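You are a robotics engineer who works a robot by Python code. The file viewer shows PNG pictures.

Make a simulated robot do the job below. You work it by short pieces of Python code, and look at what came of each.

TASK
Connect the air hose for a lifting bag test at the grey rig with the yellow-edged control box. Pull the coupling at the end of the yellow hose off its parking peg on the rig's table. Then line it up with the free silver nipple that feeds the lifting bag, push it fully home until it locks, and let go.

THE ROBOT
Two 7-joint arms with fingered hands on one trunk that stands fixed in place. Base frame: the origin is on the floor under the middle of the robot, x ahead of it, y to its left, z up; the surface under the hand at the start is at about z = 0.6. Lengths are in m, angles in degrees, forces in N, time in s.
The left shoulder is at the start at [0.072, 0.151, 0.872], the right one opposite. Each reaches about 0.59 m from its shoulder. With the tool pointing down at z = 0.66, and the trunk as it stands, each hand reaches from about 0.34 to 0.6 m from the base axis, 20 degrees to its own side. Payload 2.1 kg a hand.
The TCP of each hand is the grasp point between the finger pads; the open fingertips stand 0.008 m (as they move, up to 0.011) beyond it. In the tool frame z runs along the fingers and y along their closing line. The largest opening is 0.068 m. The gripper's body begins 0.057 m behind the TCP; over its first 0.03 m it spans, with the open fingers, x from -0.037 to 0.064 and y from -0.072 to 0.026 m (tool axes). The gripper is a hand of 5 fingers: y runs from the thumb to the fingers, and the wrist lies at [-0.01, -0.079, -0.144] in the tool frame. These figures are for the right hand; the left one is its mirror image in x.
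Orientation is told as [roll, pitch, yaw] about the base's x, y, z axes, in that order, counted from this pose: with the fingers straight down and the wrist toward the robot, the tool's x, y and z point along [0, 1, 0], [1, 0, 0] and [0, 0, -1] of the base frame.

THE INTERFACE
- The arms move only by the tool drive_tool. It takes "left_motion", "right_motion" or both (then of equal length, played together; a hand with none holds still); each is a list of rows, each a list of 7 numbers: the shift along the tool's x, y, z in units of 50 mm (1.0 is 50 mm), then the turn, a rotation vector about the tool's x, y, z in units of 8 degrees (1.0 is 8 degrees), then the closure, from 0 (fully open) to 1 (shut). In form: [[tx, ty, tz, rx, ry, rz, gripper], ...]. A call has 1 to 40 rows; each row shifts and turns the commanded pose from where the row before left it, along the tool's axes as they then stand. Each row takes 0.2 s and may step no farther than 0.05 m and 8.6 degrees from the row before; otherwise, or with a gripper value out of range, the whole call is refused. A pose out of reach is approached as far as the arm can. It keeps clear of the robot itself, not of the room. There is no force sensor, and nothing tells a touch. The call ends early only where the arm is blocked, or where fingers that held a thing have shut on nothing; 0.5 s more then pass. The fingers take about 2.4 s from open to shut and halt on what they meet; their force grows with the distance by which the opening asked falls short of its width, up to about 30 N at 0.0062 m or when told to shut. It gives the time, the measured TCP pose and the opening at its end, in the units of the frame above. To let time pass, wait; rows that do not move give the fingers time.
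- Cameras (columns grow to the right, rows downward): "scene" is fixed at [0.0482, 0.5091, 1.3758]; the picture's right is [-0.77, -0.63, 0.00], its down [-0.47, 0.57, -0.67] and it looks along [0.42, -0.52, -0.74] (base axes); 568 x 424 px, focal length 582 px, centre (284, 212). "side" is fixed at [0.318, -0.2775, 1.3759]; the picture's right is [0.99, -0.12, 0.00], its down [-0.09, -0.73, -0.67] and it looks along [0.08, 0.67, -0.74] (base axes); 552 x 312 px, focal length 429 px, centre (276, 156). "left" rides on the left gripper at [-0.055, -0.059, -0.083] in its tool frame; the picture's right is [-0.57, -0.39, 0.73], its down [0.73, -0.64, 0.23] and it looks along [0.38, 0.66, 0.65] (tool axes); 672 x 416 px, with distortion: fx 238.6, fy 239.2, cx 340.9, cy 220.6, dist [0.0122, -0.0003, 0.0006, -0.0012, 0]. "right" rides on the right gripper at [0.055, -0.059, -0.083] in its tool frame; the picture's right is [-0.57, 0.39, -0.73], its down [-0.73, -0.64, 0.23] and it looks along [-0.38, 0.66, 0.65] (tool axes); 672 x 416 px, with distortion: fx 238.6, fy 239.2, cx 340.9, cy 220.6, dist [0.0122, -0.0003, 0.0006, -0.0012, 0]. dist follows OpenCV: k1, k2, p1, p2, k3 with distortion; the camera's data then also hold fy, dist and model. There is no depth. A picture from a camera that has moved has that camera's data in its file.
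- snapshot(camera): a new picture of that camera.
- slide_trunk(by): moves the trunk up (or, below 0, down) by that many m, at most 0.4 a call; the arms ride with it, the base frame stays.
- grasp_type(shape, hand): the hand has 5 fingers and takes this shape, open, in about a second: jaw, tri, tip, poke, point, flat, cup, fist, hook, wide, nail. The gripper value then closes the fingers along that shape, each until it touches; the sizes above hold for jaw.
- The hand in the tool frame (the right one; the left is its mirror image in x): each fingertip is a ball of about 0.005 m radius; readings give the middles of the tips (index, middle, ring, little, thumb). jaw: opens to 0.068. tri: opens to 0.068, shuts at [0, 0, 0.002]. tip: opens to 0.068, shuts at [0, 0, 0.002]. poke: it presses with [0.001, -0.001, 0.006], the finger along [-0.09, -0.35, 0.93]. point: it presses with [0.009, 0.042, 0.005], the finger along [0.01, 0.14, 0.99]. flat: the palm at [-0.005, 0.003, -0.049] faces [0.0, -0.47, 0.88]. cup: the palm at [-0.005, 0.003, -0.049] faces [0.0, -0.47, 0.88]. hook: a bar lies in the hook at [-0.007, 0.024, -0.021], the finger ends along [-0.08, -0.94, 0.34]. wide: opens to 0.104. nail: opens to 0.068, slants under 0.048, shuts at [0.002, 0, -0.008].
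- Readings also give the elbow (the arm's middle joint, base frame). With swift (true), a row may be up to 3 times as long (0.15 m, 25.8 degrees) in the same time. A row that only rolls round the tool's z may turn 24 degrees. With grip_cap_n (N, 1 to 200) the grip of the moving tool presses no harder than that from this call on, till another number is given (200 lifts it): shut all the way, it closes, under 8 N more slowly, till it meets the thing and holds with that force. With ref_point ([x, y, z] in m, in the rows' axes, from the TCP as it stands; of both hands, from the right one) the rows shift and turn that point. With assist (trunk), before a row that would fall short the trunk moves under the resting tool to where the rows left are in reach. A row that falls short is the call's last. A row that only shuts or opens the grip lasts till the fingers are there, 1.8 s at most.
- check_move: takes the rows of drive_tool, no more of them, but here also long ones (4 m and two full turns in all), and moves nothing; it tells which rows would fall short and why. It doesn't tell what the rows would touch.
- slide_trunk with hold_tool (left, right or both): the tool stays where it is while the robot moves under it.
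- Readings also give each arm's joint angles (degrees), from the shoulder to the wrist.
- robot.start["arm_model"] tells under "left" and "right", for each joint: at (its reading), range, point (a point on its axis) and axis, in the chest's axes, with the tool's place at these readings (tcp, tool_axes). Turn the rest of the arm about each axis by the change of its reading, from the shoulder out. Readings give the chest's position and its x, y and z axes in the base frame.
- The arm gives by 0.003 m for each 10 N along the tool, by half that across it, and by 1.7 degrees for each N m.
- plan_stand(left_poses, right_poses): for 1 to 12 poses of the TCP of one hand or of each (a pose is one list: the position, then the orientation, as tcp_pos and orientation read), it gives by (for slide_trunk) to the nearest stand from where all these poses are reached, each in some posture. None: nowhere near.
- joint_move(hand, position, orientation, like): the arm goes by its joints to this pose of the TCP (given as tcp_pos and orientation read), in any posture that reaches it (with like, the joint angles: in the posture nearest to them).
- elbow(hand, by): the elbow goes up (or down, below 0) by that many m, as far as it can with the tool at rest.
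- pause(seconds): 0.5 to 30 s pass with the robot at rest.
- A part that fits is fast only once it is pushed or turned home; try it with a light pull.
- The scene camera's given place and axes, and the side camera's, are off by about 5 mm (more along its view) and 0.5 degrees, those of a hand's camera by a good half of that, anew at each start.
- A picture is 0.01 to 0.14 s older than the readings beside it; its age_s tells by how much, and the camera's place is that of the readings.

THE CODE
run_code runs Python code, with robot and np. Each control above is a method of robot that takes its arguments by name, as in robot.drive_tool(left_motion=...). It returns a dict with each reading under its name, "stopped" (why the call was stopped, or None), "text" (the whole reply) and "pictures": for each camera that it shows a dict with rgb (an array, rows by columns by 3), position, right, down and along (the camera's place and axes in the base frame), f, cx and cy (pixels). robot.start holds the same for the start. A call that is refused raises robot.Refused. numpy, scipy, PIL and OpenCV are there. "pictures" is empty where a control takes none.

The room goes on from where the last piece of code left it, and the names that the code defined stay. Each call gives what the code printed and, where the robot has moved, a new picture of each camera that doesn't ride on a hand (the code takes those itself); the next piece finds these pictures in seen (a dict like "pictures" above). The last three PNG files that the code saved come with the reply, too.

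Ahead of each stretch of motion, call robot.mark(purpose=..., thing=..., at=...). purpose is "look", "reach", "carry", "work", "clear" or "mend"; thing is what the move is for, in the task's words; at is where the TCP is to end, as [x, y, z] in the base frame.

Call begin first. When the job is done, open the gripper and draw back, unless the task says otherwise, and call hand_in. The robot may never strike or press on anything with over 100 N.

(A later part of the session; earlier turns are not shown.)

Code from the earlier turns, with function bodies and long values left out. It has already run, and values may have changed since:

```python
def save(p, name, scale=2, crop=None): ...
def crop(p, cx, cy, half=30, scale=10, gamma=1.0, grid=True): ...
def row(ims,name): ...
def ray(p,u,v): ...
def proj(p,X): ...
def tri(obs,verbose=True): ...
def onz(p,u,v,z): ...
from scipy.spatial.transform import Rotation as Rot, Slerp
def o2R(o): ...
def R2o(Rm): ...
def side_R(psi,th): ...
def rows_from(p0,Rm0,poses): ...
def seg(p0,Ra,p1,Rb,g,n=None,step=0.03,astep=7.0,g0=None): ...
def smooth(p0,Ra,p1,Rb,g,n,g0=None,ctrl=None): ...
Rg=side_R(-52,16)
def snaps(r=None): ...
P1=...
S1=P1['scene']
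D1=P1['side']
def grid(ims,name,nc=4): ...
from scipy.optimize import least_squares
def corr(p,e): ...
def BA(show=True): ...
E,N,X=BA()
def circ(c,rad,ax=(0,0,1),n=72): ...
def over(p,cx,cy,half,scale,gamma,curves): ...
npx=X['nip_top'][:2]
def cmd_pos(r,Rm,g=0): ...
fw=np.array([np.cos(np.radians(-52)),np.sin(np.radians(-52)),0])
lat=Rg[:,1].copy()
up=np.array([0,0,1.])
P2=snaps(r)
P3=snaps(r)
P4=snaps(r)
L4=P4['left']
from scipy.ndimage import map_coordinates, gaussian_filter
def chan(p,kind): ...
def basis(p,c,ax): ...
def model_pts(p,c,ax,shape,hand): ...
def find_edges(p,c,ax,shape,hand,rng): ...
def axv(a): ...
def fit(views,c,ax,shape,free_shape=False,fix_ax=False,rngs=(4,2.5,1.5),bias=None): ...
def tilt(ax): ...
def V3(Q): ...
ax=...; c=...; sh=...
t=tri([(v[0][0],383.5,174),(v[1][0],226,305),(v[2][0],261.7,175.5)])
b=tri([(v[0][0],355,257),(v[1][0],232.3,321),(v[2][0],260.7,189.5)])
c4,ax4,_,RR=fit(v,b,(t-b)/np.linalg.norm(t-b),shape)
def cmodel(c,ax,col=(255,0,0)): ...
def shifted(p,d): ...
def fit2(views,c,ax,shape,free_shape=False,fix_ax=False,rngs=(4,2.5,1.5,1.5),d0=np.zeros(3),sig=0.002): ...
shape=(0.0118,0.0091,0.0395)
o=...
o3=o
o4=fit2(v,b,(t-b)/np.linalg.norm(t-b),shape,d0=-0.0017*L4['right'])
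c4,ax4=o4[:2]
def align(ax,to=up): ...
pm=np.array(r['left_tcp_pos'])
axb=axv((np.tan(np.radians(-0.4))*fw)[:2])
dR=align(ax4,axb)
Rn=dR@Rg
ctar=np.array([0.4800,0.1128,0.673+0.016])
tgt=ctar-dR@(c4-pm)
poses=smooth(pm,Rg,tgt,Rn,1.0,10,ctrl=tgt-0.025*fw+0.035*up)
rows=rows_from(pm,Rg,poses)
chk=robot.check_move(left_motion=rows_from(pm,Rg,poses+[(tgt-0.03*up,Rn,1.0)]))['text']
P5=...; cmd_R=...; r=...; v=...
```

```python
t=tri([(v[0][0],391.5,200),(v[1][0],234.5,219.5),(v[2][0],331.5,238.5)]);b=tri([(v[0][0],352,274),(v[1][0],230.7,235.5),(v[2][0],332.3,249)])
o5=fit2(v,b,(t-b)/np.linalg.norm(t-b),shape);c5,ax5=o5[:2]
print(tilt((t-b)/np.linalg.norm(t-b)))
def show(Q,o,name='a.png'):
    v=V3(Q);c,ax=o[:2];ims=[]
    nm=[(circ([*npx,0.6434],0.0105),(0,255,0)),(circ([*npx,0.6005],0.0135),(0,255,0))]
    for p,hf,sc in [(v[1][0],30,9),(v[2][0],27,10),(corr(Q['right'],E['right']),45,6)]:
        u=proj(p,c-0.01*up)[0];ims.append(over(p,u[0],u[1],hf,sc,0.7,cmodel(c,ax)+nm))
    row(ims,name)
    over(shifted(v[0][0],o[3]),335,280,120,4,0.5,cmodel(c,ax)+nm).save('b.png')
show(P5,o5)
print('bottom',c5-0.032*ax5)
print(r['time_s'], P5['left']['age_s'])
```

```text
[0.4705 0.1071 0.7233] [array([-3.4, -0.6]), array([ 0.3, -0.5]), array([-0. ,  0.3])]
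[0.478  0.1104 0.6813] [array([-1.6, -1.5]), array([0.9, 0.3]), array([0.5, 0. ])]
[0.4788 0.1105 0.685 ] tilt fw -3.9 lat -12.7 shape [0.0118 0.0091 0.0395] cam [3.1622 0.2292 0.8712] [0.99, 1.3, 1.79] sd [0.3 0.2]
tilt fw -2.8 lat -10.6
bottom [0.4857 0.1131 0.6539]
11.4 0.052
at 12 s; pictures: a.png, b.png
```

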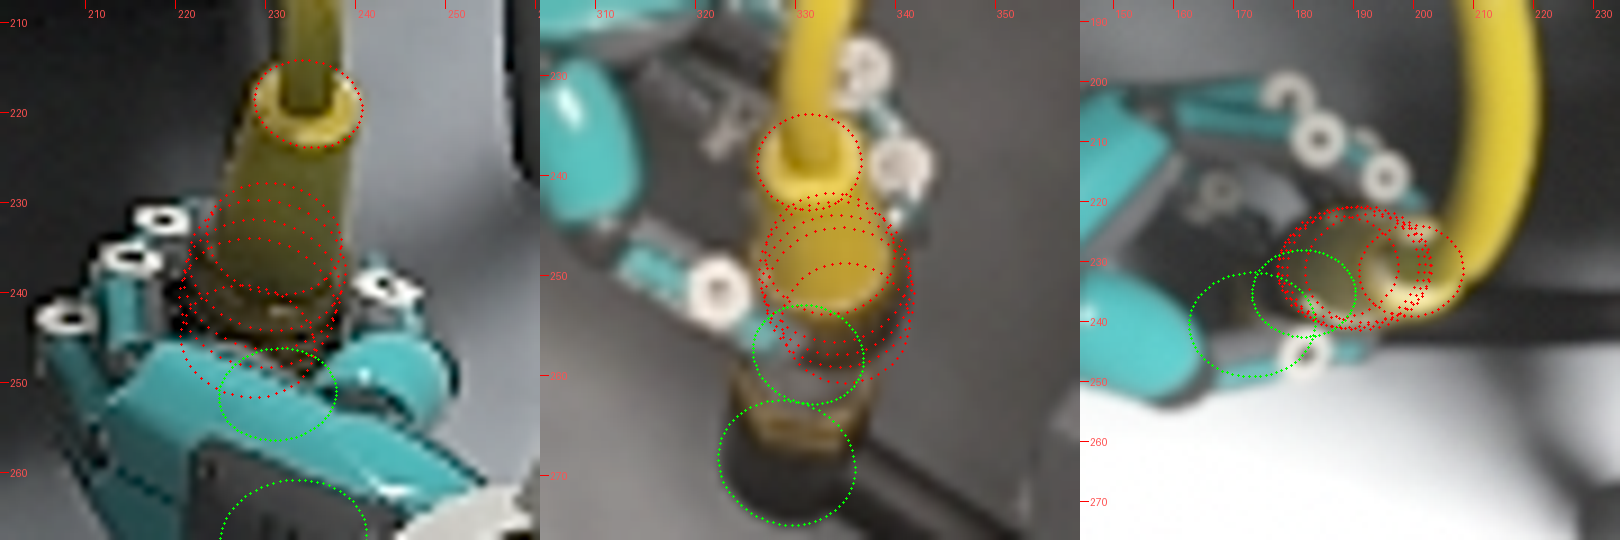

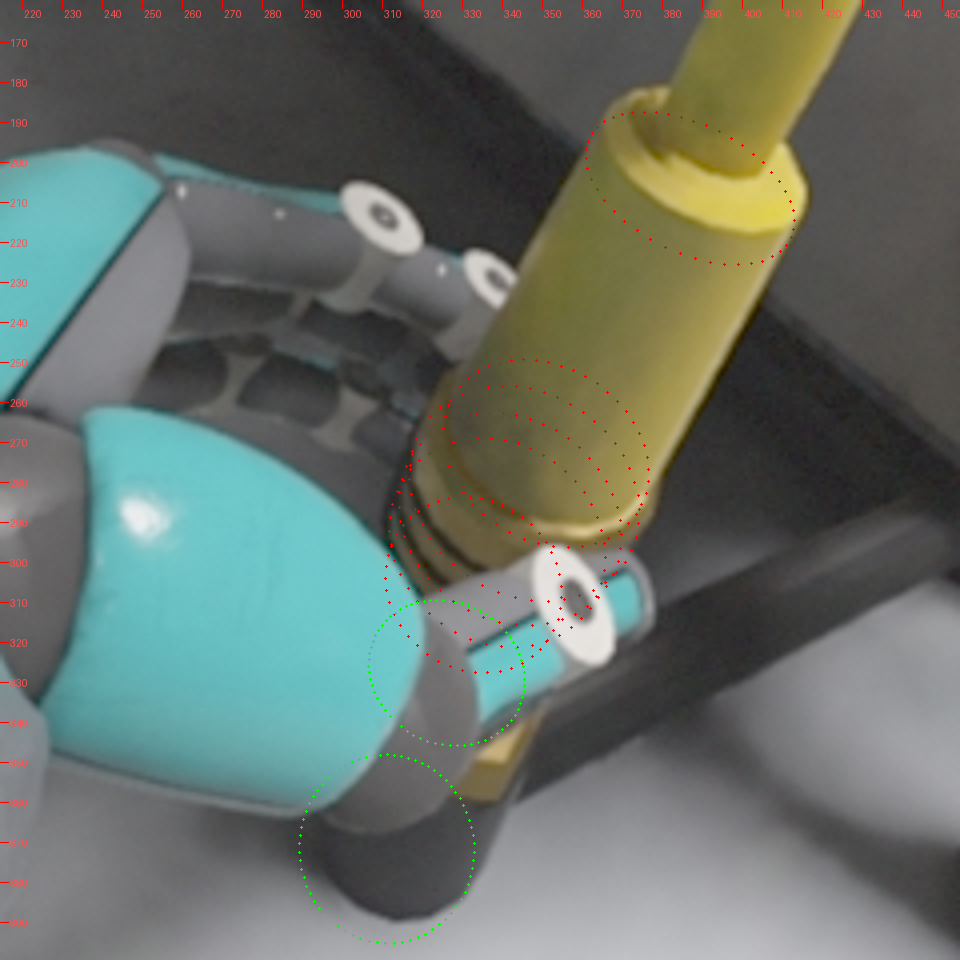

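```python
P6=snaps(r)
print(np.abs(gaussian_filter(P6['left']['rgb'].astype(float)-P5['left']['rgb'],(1,1,0)))[170:330,300:430].max())
v=V3(P6)
a0=(t-b)/np.linalg.norm(t-b)
for dz in (0.004,0.005,0.006):
    o6=fit2(v,b+dz*a0,a0,shape,rngs=(7,5,3,2,1.5),d0=-0.001*P6['left']['right'])
show(P6,o6)
c6,ax6=o6[:2];print('bottom',c6-0.032*ax6)
```

```text
20.289765005492185
[0.4781 0.1107 0.6847] tilt fw -2.6 lat -11.1 shape [0.0118 0.0091 0.0395] cam [ 1.6917  0.9167 -1.0279] [1.36, 1.19, 1.51] sd [0.3 0.1]
[0.4781 0.1107 0.6846] tilt fw -2.6 lat -11.1 shape [0.0118 0.0091 0.0395] cam [ 1.6696  0.9336 -1.1417] [1.18, 1.1, 1.5] sd [0.3 0.1]
[0.4781 0.1107 0.6847] tilt fw -2.6 lat -11.1 shape [0.0118 0.0091 0.0395] cam [ 1.6967  0.9166 -1.0401] [1.36, 1.2, 1.51] sd [0.3 0.1]
bottom [0.4839 0.1133 0.6533]
at 12 s; pictures: a.png, b.png
```

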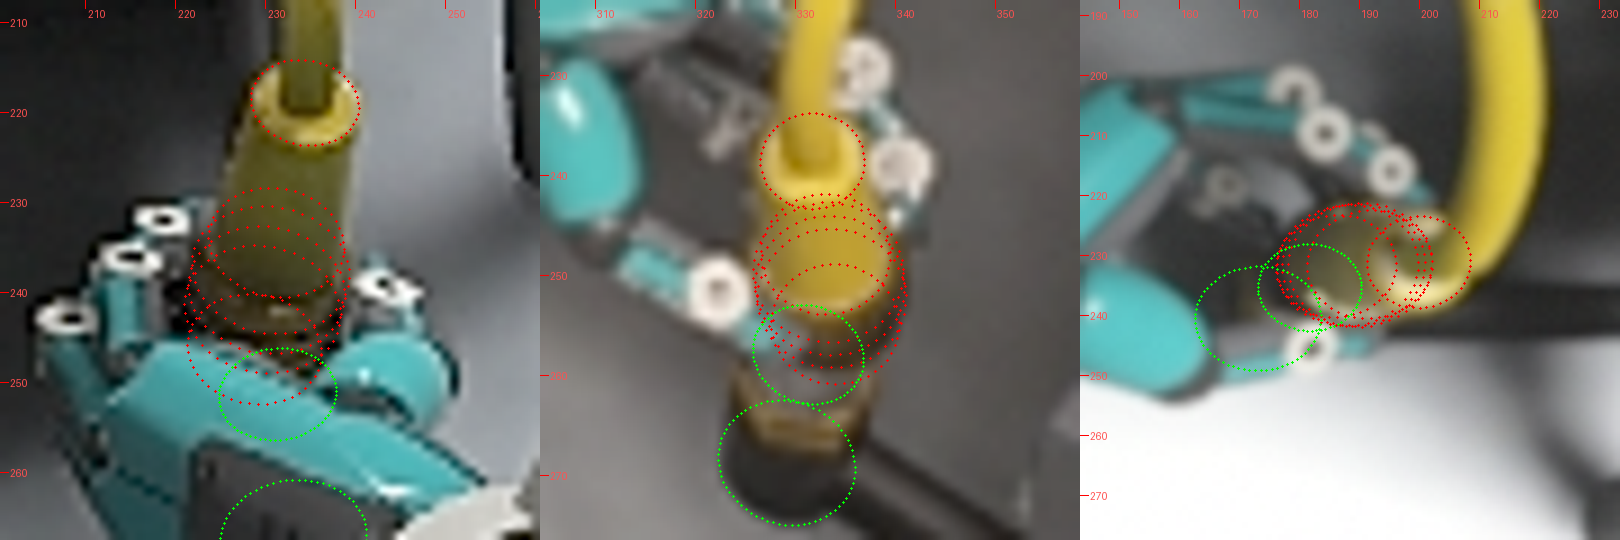

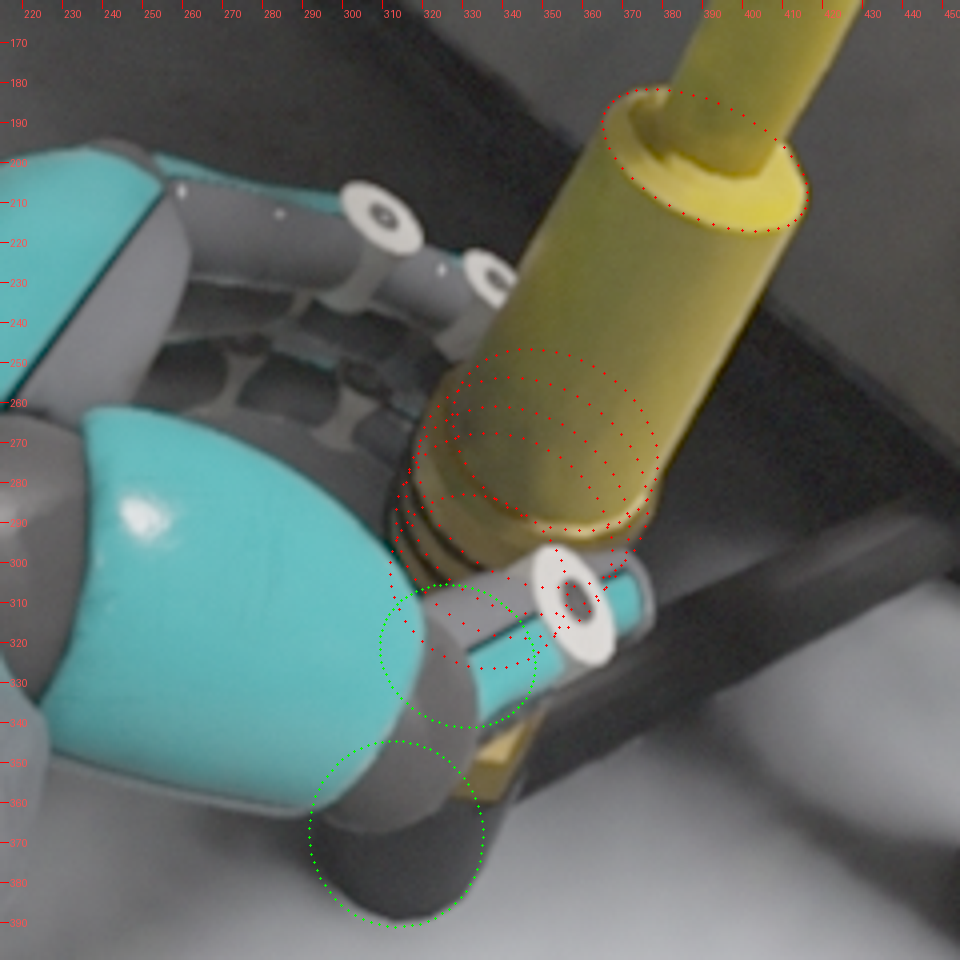

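```python
Sc=corr(S1,E['scene']);Dc=corr(D1,E['side'])
def disc(p,X0,rad=0.0098,kind='b',sg=-1):
    C=chan(p,kind);U=proj(p,circ(X0,rad,n=37)[:-1]);c=proj(p,X0)[0];off=np.zeros(2)
    for it in range(4):
        A=[];bb=[]
        for i,u in enumerate(U):
            tt=U[(i+1)%36]-U[i-1];nn=np.array([tt[1],-tt[0]]);nn/=np.linalg.norm(nn)
            if nn@(u-c)<0: nn=-nn
            ss=np.arange(-1.5,1.51,.05);pts=u+off+np.outer(ss,nn)
            g=sg*(map_coordinates(C,(pts+.5*nn).T[::-1],order=3)-map_coordinates(C,(pts-.5*nn).T[::-1],order=3))
            k=g.argmax()
            if 0<k<len(ss)-1: A.append([*nn,1]);bb.append(ss[k])
        d=np.linalg.lstsq(np.array(A),np.array(bb),rcond=None)[0];off+=d[:2]
    return c+off
nS=disc(Sc,[*npx,.6434]);nD=disc(Dc,[*npx,.6434])
S5c=corr(P6['scene'],E['scene']);D4c=corr(P4['side'],E['side'])
pS=disc(S5c,[.3595,.2326,.6434]);pD=disc(D4c,[.3595,.2326,.6434])
print(nS,nD,pS,pD)
NT=tri([(Sc,*nS),(Dc,*nD)]);PT=tri([(Sc,*pS),(Dc,*pD)])
ims=[]
for p,Xc,hf,sc in [(Sc,NT,16,12),(Dc,NT,16,12),(S5c,PT,16,12),(D4c,PT,16,12)]:
    u=proj(p,Xc)[0];ims.append(over(p,u[0],u[1]+3,hf,sc,0.7,[(circ(Xc,.0098,n=30),(255,0,0))]))
row(ims,'a.png')
ims=[]
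for Q,o in [(P3,o3),(P4,o4)]:
    p=shifted(V3(Q)[0][0],o[3]);u=proj(p,NT-0.015*up)[0]
    ims.append(over(p,u[0],u[1],35,11,0.55,[(circ(NT,.0098,n=30),(255,0,0)),(circ([*NT[:2],.6005],.0135,n=30),(255,0,0))]))
row(ims,'b.png')
```

```text
[231.5983 251.1695] [331.4461 258.1012] [236.8373 344.5984] [262.0238 212.7164]
[0.4796 0.1126 0.6434] [array([-0.1, -0. ]), array([-0.,  0.])]
[0.359  0.2326 0.6437] [array([0.2, 0.1]), array([ 0.1, -0.1])]
at 12 s; pictures: a.png, b.png
```

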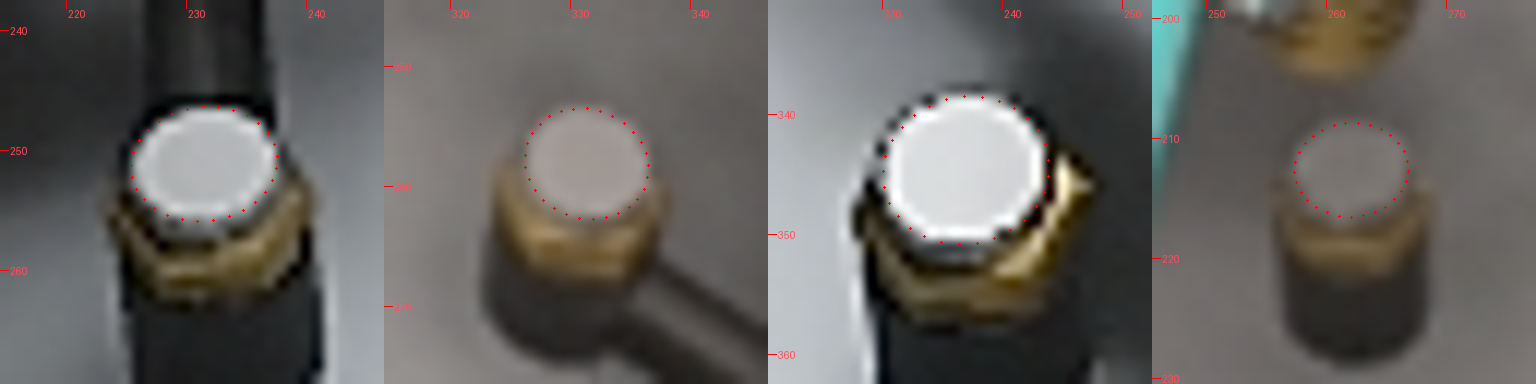

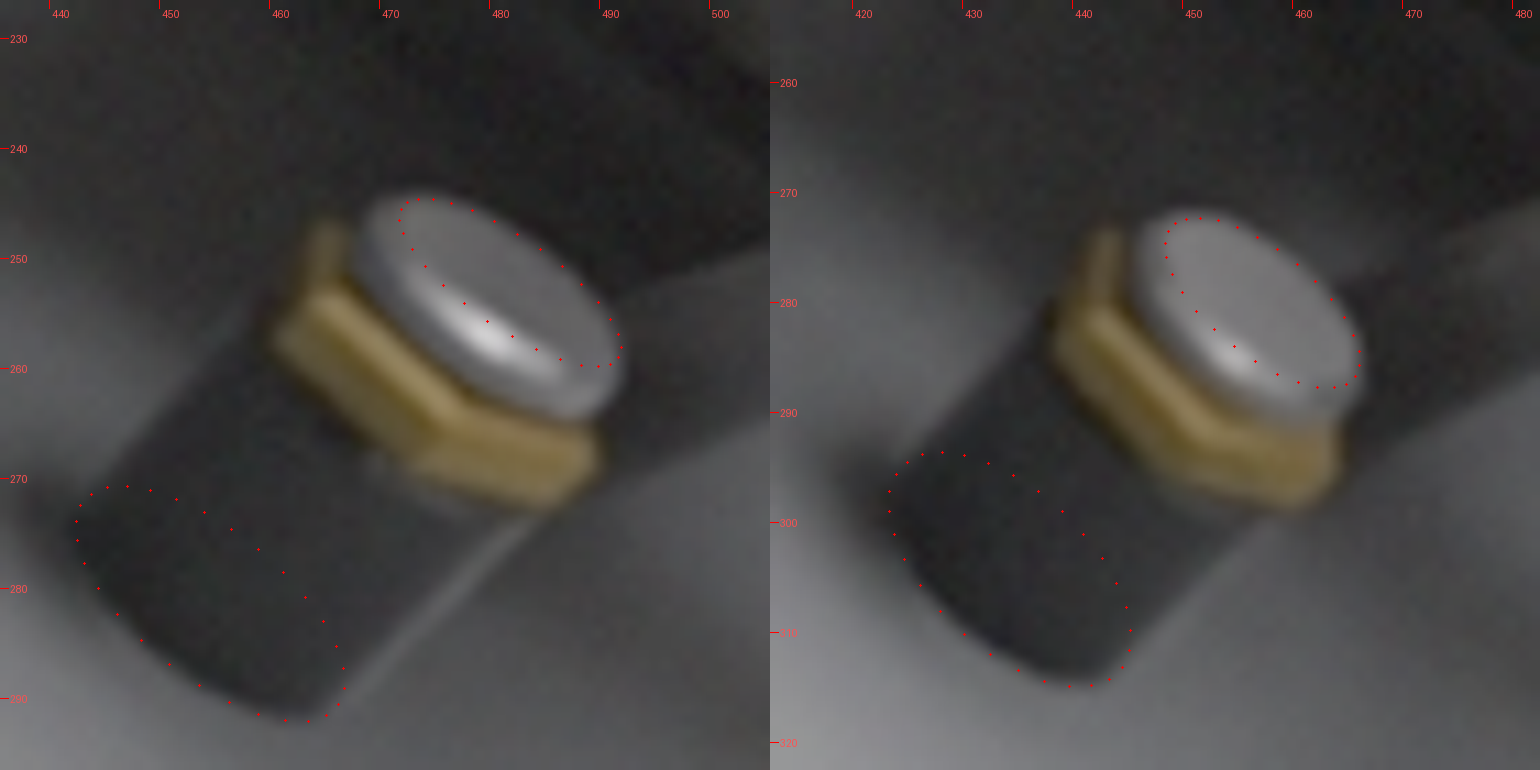

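```python
home=np.array([0.4801,0.1126,0.6728]);HB=0.030
def report(o):
    c,ax=o[:2];d=(c-HB*ax)-(home-HB*axb)
    print('mouth off home (mm): fw %.1f lat %.1f up %.1f |'%(d@fw*1e3,d@lat*1e3,d[2]*1e3),tilt(ax));return d
report(o6)
pm=np.array(r['left_tcp_pos'])
axt=axv((np.tan(np.radians(-0.4))*fw+np.tan(np.radians(-1.5))*lat)[:2])
dR=align(ax6,axt);Rn=dR@cmd_R
mouth=c6-HB*ax6;mt=home-HB*axb+0.010*up
tgt=mt-dR@(mouth-pm)
robot.mark(purpose='carry',thing='coupling, lined up with the silver nipple',at=[float(a) for a in tgt])
r=robot.drive_tool(left_motion=rows_from(pm,cmd_R,seg(pm,cmd_R,tgt,Rn,1.0,n=4)));print(r['text']);cmd_R=Rn;print(tgt)
P7=snaps(r);v=V3(P7)
o7=fit2(v,mt+HB*axt,axt,shape,rngs=(7,7,5,3,2,1.5),d0=o6[3]);report(o7);show(P7,o7)
```

```text
mouth off home (mm): fw 1.4 lat 3.0 up 12.5 | tilt fw -2.6 lat -11.1
time_s: 12.9
left_tcp_pos: [0.4821, 0.1128, 0.6757]
left_orientation: [-68.3, 3.1, 37.9]
left_gripper_width: 0.0161
left_shape: jaw
left_fingertips: [[-0.0029, 0.0142, 0.0024], [0.0088, 0.0133, 0.0014], [0.0191, 0.0118, -0.0005], [0.0276, 0.0072, -0.0091], [-0.0055, -0.0156, 0.0015]]
left_joint angles: [25.2, 12.7, -5.5, 103.8, 21.5, -43.1, 72.4]
left_elbow: [0.1386, 0.1979, 0.669]
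right_tcp_pos: [0.4118, 0.0741, 0.9558]
right_orientation: [0.0, 0.1, 0.0]
right_gripper_width: 0.0678
right_shape: jaw
right_fingertips: [[0.0042, 0.0381, 0.0025], [-0.0067, 0.0387, 0.0036], [-0.0181, 0.0392, 0.0002], [-0.0279, 0.0369, -0.011], [-0.0001, -0.0394, 0.0012]]
right_joint angles: [138.0, -10.5, -73.5, 47.0, -103.6, 100.6, -124.2]
right_elbow: [0.2416, -0.0861, 1.0016]
left joints allow a turn about the tool's z of: [120.0, -160.0]
trunk travel left (down, up): [-0.115, 0.788]
chest position: [0.0576, 0.0018, 0.8761]
chest axes: [[0.9714, -0.0003, -0.2374], [0.0, 1.0, -0.0012], [0.2374, 0.0012, 0.9714]]
[0.4818 0.1118 0.6768]
[0.4831 0.1156 0.6785] tilt fw 3.7 lat -3.3 shape [0.0118 0.0091 0.0395] cam [-9.0944  4.7966  9.7935] [1.73, 2.07, 0.7] sd [0.5 0.3]
mouth off home (mm): fw -2.6 lat 5.9 up 5.8 | tilt fw 3.7 lat -3.3
at 13 s; pictures: scene, side, a.png, b.png
```

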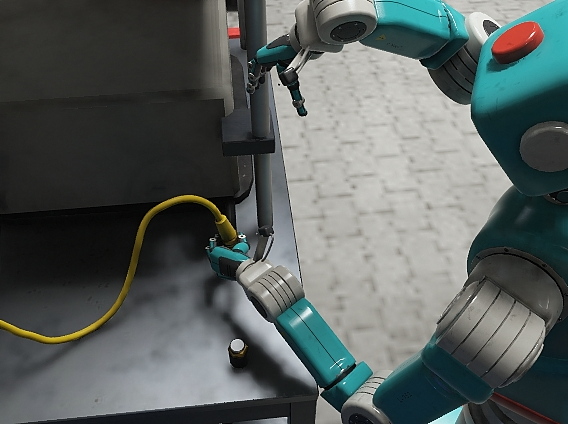

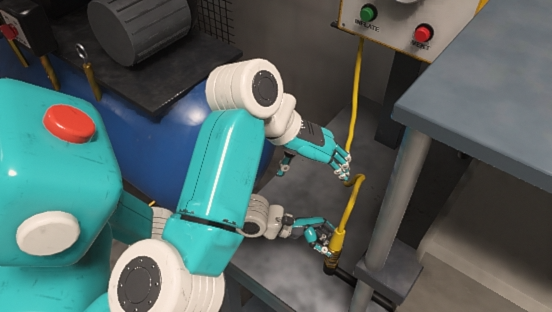

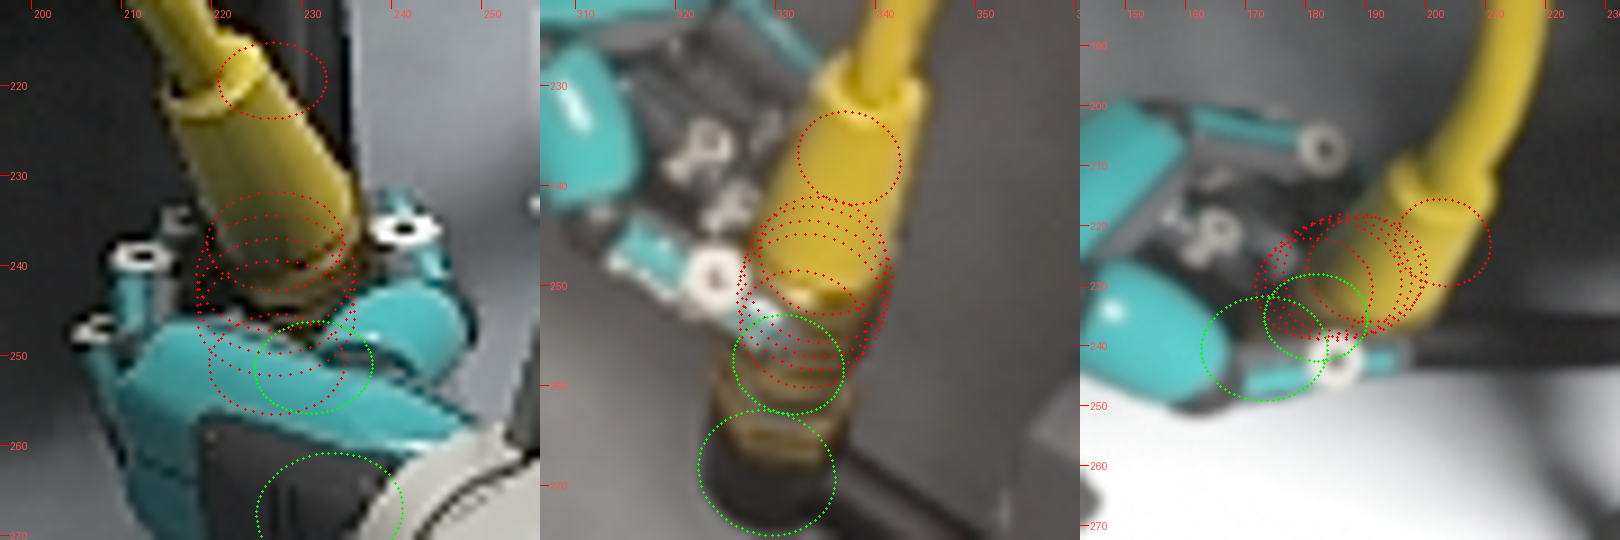

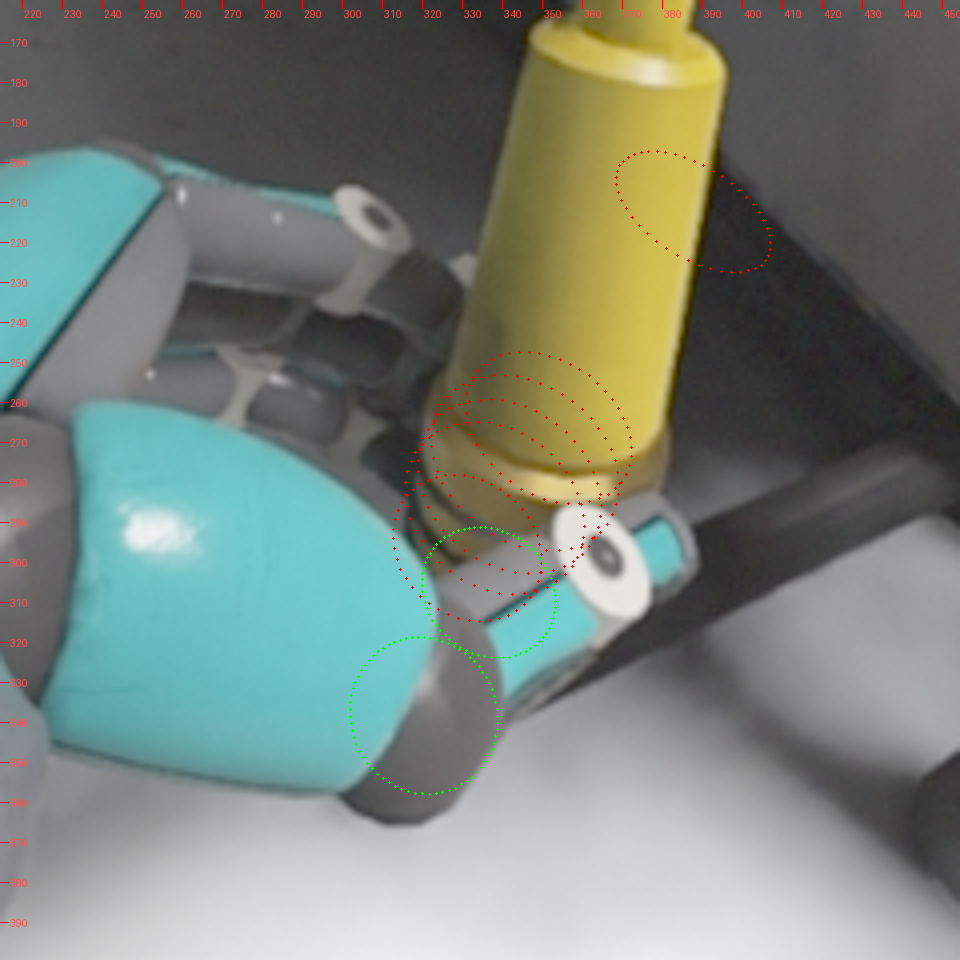

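```python
t=tri([(v[0][0],371.5,171.5),(v[1][0],220,218.7),(v[2][0],339.5,230.3)]);b=tri([(v[0][0],353.5,261),(v[1][0],228.3,235),(v[2][0],333.8,246)])
a0=(t-b)/np.linalg.norm(t-b)
o7=fit2(v,t-a0*shape[2],a0,shape,rngs=(7,5,3,2,1.5),d0=o6[3]);report(o7);show(P7,o7)
r=robot.pause(seconds=0.5);print(r['time_s'],r['left_tcp_pos'],r['left_fingertips'])
P8=snaps(r)
row([crop(Q['left'],335,250,90,3,0.55) for Q in (P6,P7,P8)],'c.png')
```

```text
[0.4877 0.1212 0.7245] [array([-1.5, -1.1]), array([ 0. , -0.2]), array([-0.1,  0.4])]
[0.4804 0.1138 0.6849] [array([-2.1, -1.4]), array([ 0.5, -0.2]), array([0.1, 0.2])]
[0.4821 0.1136 0.6854] tilt fw -2.7 lat 13.6 shape [0.0118 0.0091 0.0395] cam [ 1.4341  0.4313 -0.8964] [1.0, 0.59, 1.2] sd [0.4 0.2]
mouth off home (mm): fw 1.6 lat -4.9 up 13.5 | tilt fw -2.7 lat 13.6
13.4 [0.482, 0.1129, 0.6756] [[-0.0039, 0.0141, 0.0031], [0.0064, 0.0139, 0.0019], [0.0191, 0.0118, -0.0005], [0.0276, 0.0072, -0.0091], [-0.0055, -0.0156, 0.0015]]
at 13 s; pictures: scene, side, a.png, b.png, c.png
```

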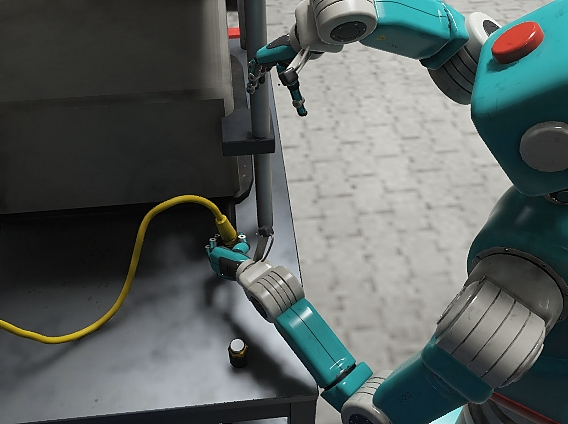

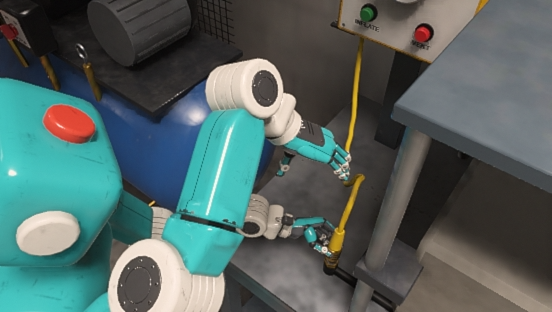

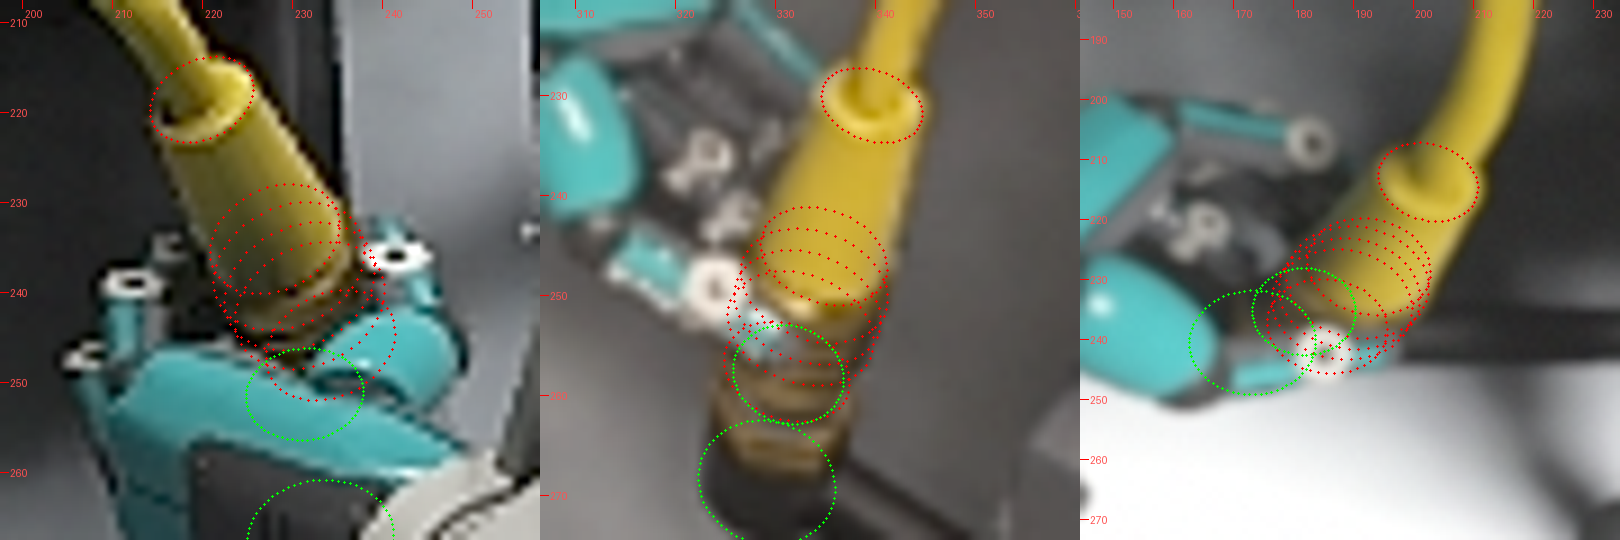

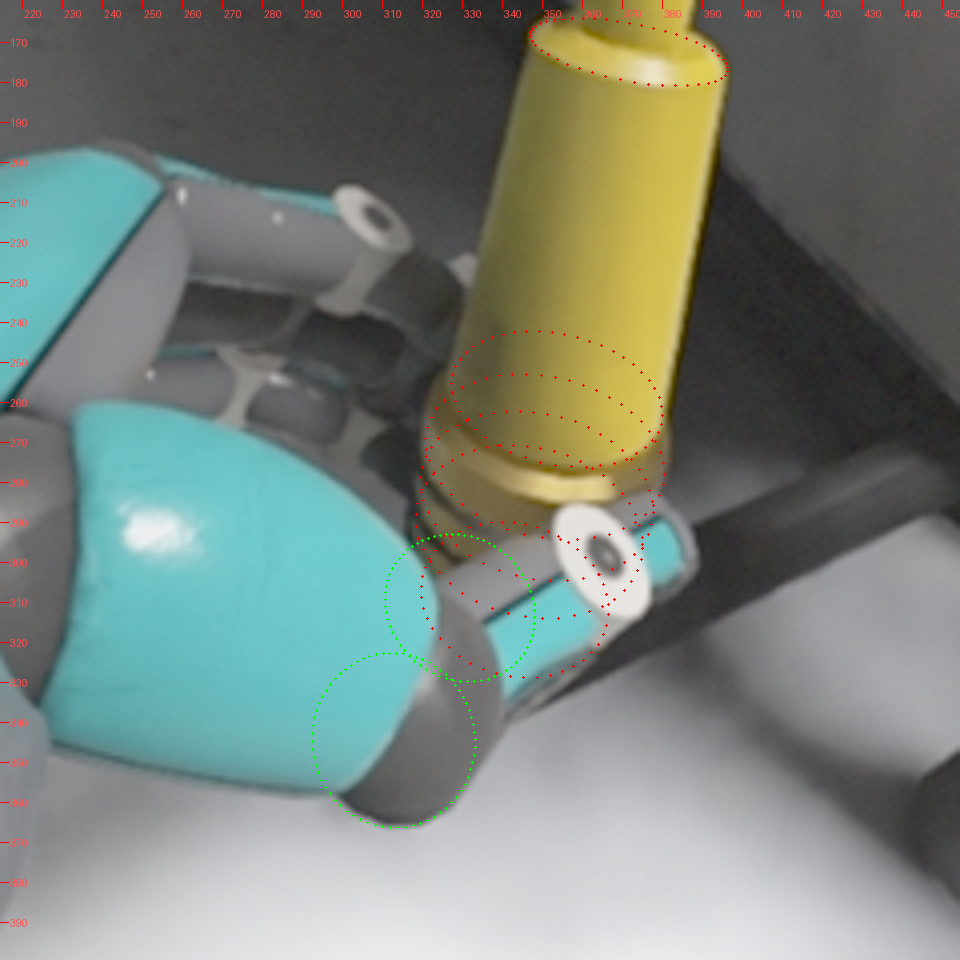

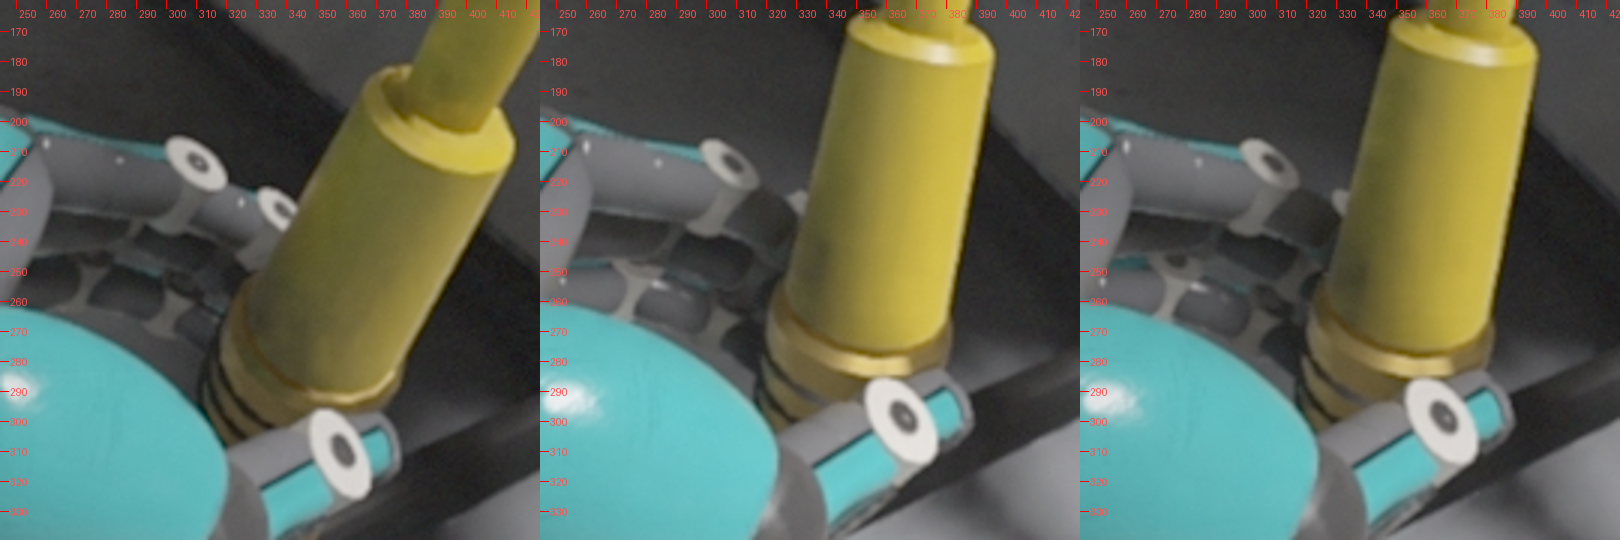

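```python
def autofit(Q,r,prev):
    v=V3(Q);pm=np.array(r['left_tcp_pos']);Rm=o2R(r['left_orientation'])
    p=shifted(v[0][0],np.array([.0013,.0007,-.0008]))
    # coarse search on the yellow mask in the hand and scene cameras
    Ms=[]
    for q in (p,v[1][0],v[2][0]):
        Ms.append((q,np.clip(chan(q,'s'),0,60)))
    Lm=chan(p,'l')
    def score(x):
        c=x[:3]*1e-3;ax=axv(x[3:5]/40);s=0
        for k,(q,M) in enumerate(Ms):
            mp=model_pts(q,c,ax,shape,k==0);e=0.0008 if k==0 else 0.002
            Y=[m for m in mp if m[3]=='y']
            a=proj(q,[m[0]-e*m[2] for m in Y]);b=proj(q,[m[0]+e*m[2] for m in Y])
            s+=(map_coordinates(M,a.T[::-1],order=1)-map_coordinates(M,b.T[::-1],order=1)).mean()
        s-=0.5*(((c-pm)@ax-0.009)*1e3)**2
        return -s
    from scipy.optimize import minimize
    best=None
    for tl in (-12,-4,4,12):
        ax=axv((np.tan(np.radians(tl))*lat)[:2]);c=pm-0.005*up+0.014*ax
        x0=np.array([*c*1e3,*(ax[:2]/ax[2]*40)])
        s=minimize(score,x0,method='Nelder-Mead',options=dict(initial_simplex=np.vstack([x0,x0+2*np.eye(5)]),maxfev=250))
        if best is None or s.fun<best.fun: best=s
    c=best.x[:3]*1e-3;ax=axv(best.x[3:5]/40);outs=[]
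    for dz in (-0.003,0,0.003):
        o=fit2(v,c+dz*ax,ax,shape,rngs=(6,5,3,2,1.5),d0=np.array([.0013,.0007,-.0008]))
        rr=np.concatenate(o[4]);outs.append((np.minimum(np.where(rr==0,3,abs(rr)),3).mean(),o))
    o=min(outs,key=lambda a:a[0])[1];report(o);show(Q,o);return o
pm=np.array(r['left_tcp_pos'])
dR=align(axv((np.tan(np.radians(6))*lat)[:2]));Rn=dR@cmd_R
tgt=pm+0.003*up-0.0012*lat-0.001*fw
robot.mark(purpose='carry',thing='coupling, lined up with the silver nipple',at=[float(a) for a in tgt])
r=robot.drive_tool(left_motion=rows_from(pm,cmd_R,seg(pm,cmd_R,tgt,Rn,1.0,n=4)),grip_cap_n=15);print(r['text'][:420]);cmd_R=Rn;print(tgt)
P9=snaps(r);o9=autofit(P9,r,o7)
```

```text
time_s: 14.7
left_tcp_pos: [0.4808, 0.1137, 0.6796]
left_orientation: [-68.1, -2.5, 37.9]
left_gripper_width: 0.0179
left_shape: jaw
left_fingertips: [[-0.0048, 0.0135, 0.0025], [0.0063, 0.016, 0.0024], [0.0174, 0.0162, -0.0002], [0.0279, 0.0091, -0.009], [0.0007, -0.0158, 0.0017]]
left_joint angles: [23.7, 12.8, -6.1, 104.4, 19.1, -38.3, 70.1]
left_elbow: [0.1356, 0.1968, 0.6643]
right_tcp_pos: [0.4118, 0.0742, 0.95
[0.4804 0.1129 0.6786]
[0.4775 0.1127 0.6847] tilt fw -1.5 lat -4.0 shape [0.0118 0.0091 0.0395] cam [ 1.5345  1.0612 -2.4215] [0.9, 1.06, 1.81] sd [0.3 0.2]
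[0.4775 0.1127 0.6846] tilt fw -1.5 lat -4.0 shape [0.0118 0.0091 0.0395] cam [ 1.5618  1.0526 -2.457 ] [0.88, 1.07, 1.77] sd [0.3 0.1]
[0.4778 0.1125 0.6848] tilt fw -2.1 lat -4.5 shape [0.0118 0.0091 0.0395] cam [-1.6401  1.5389 -6.3134] [1.27, 1.12, 1.73] sd [0.4 0.2]
mouth off home (mm): fw -1.0 lat 0.1 up 11.9 | tilt fw -1.5 lat -4.0
at 15 s; pictures: scene, side, a.png, b.png
```

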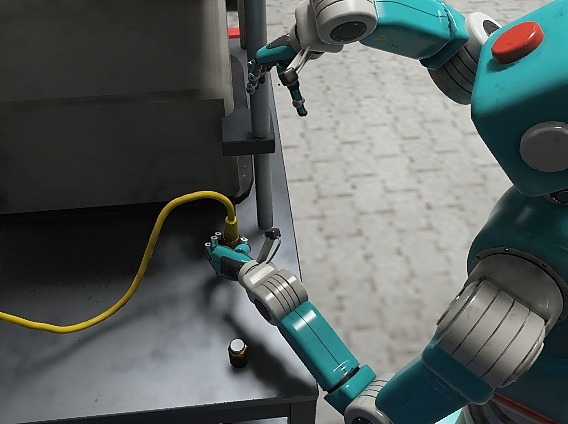

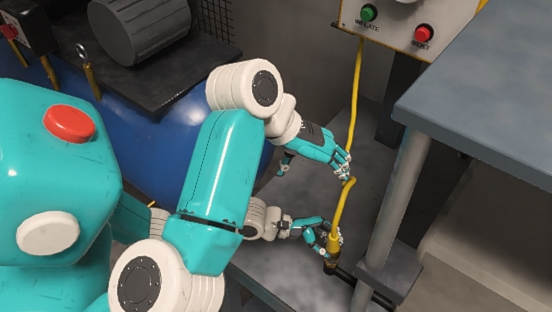

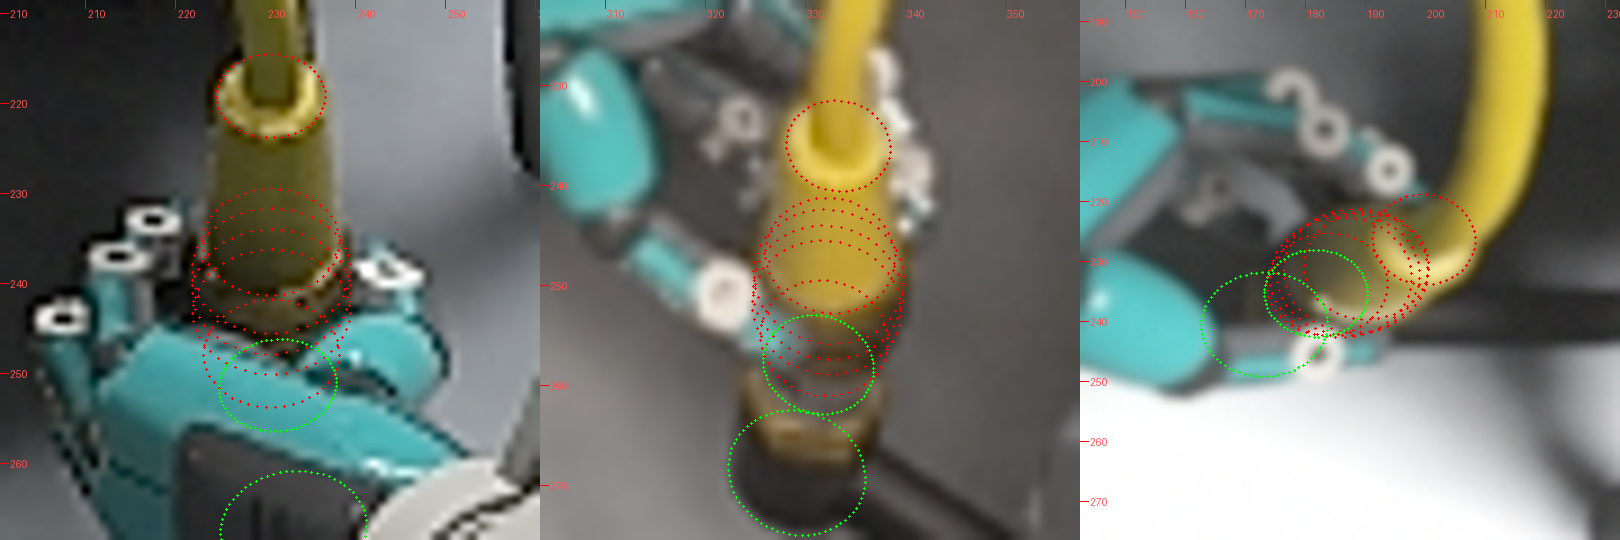

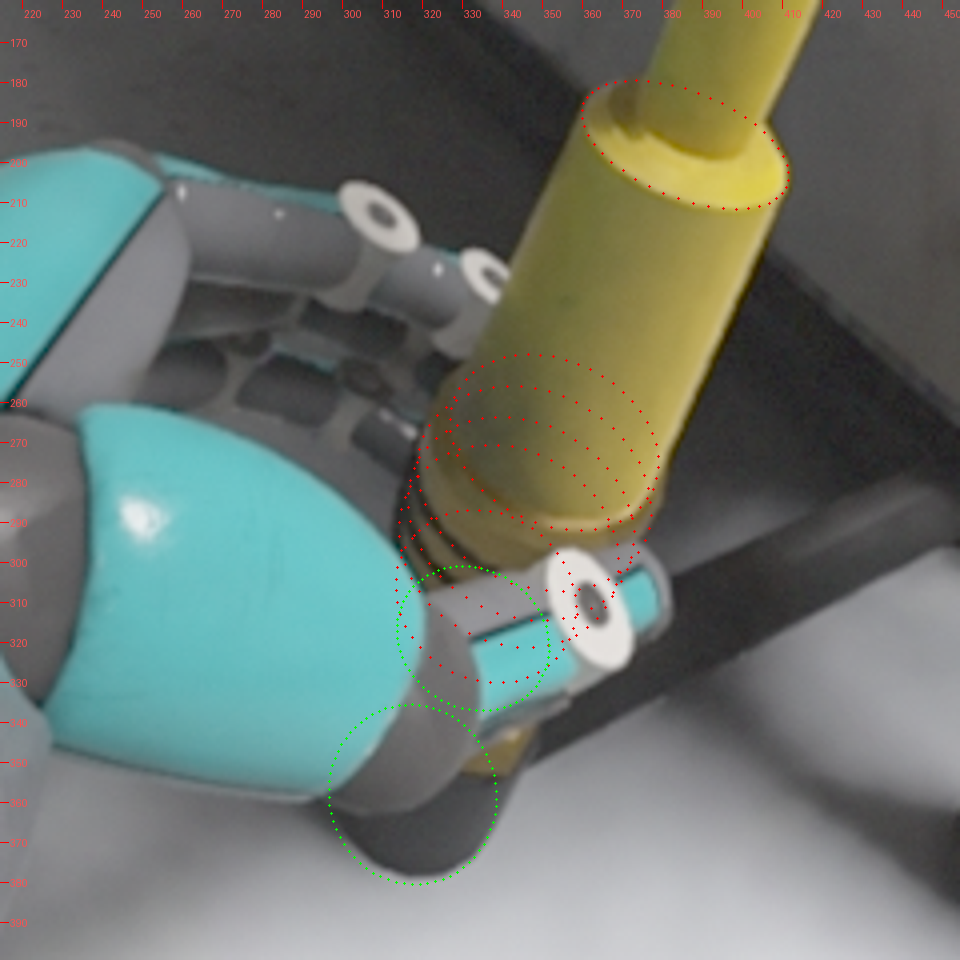

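```python
pm=np.array(r['left_tcp_pos'])
dR=align(axv((np.tan(np.radians(-1.5))*lat+np.tan(np.radians(-0.7))*fw)[:2]));Rn=dR@cmd_R
a=pm+0.001*fw+0.0005*lat
tgt=a-0.012*up
robot.mark(purpose='work',thing='coupling, onto the silver nipple',at=[float(x) for x in tgt])
r=robot.drive_tool(left_motion=rows_from(pm,cmd_R,[(a-h*up,Rn,1.0) for h in (0.001,0.003,0.006,0.009,0.012)]));print(r['text'][:420]);cmd_R=Rn;print(tgt)
P10=snaps(r);o10=autofit(P10,r,o9)
```

```text
time_s: 16.0
left_tcp_pos: [0.4807, 0.112, 0.6665]
left_orientation: [-67.4, -1.3, 37.9]
left_gripper_width: 0.0181
left_shape: jaw
left_fingertips: [[-0.0048, 0.0135, 0.0025], [0.0063, 0.016, 0.0024], [0.0174, 0.0162, -0.0002], [0.0279, 0.0091, -0.009], [0.0003, -0.0162, 0.002]]
left_joint angles: [23.5, 12.6, -6.3, 102.2, 19.6, -37.5, 69.8]
left_elbow: [0.1344, 0.1944, 0.6666]
right_tcp_pos: [0.4118, 0.0741, 0.9558
[0.4818 0.1132 0.6676]
[0.478  0.1122 0.6736] tilt fw -2.1 lat -0.7 shape [0.0118 0.0091 0.0395] cam [ 0.4166  1.3947 -0.7913] [0.99, 1.0, 1.86] sd [0.3 0.1]
[0.478  0.1122 0.6736] tilt fw -2.1 lat -0.7 shape [0.0118 0.0091 0.0395] cam [ 0.4168  1.4096 -0.7678] [1.02, 0.99, 1.82] sd [0.3 0.1]
[0.4775 0.1123 0.6734] tilt fw -1.1 lat 0.3 shape [0.0118 0.0091 0.0395] cam [-2.4681  1.5446 -4.9971] [1.13, 1.01, 1.9] sd [0.4 0.2]
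mouth off home (mm): fw -0.0 lat -1.5 up 0.8 | tilt fw -2.1 lat -0.7
at 16 s; pictures: scene, side, a.png, b.png
```

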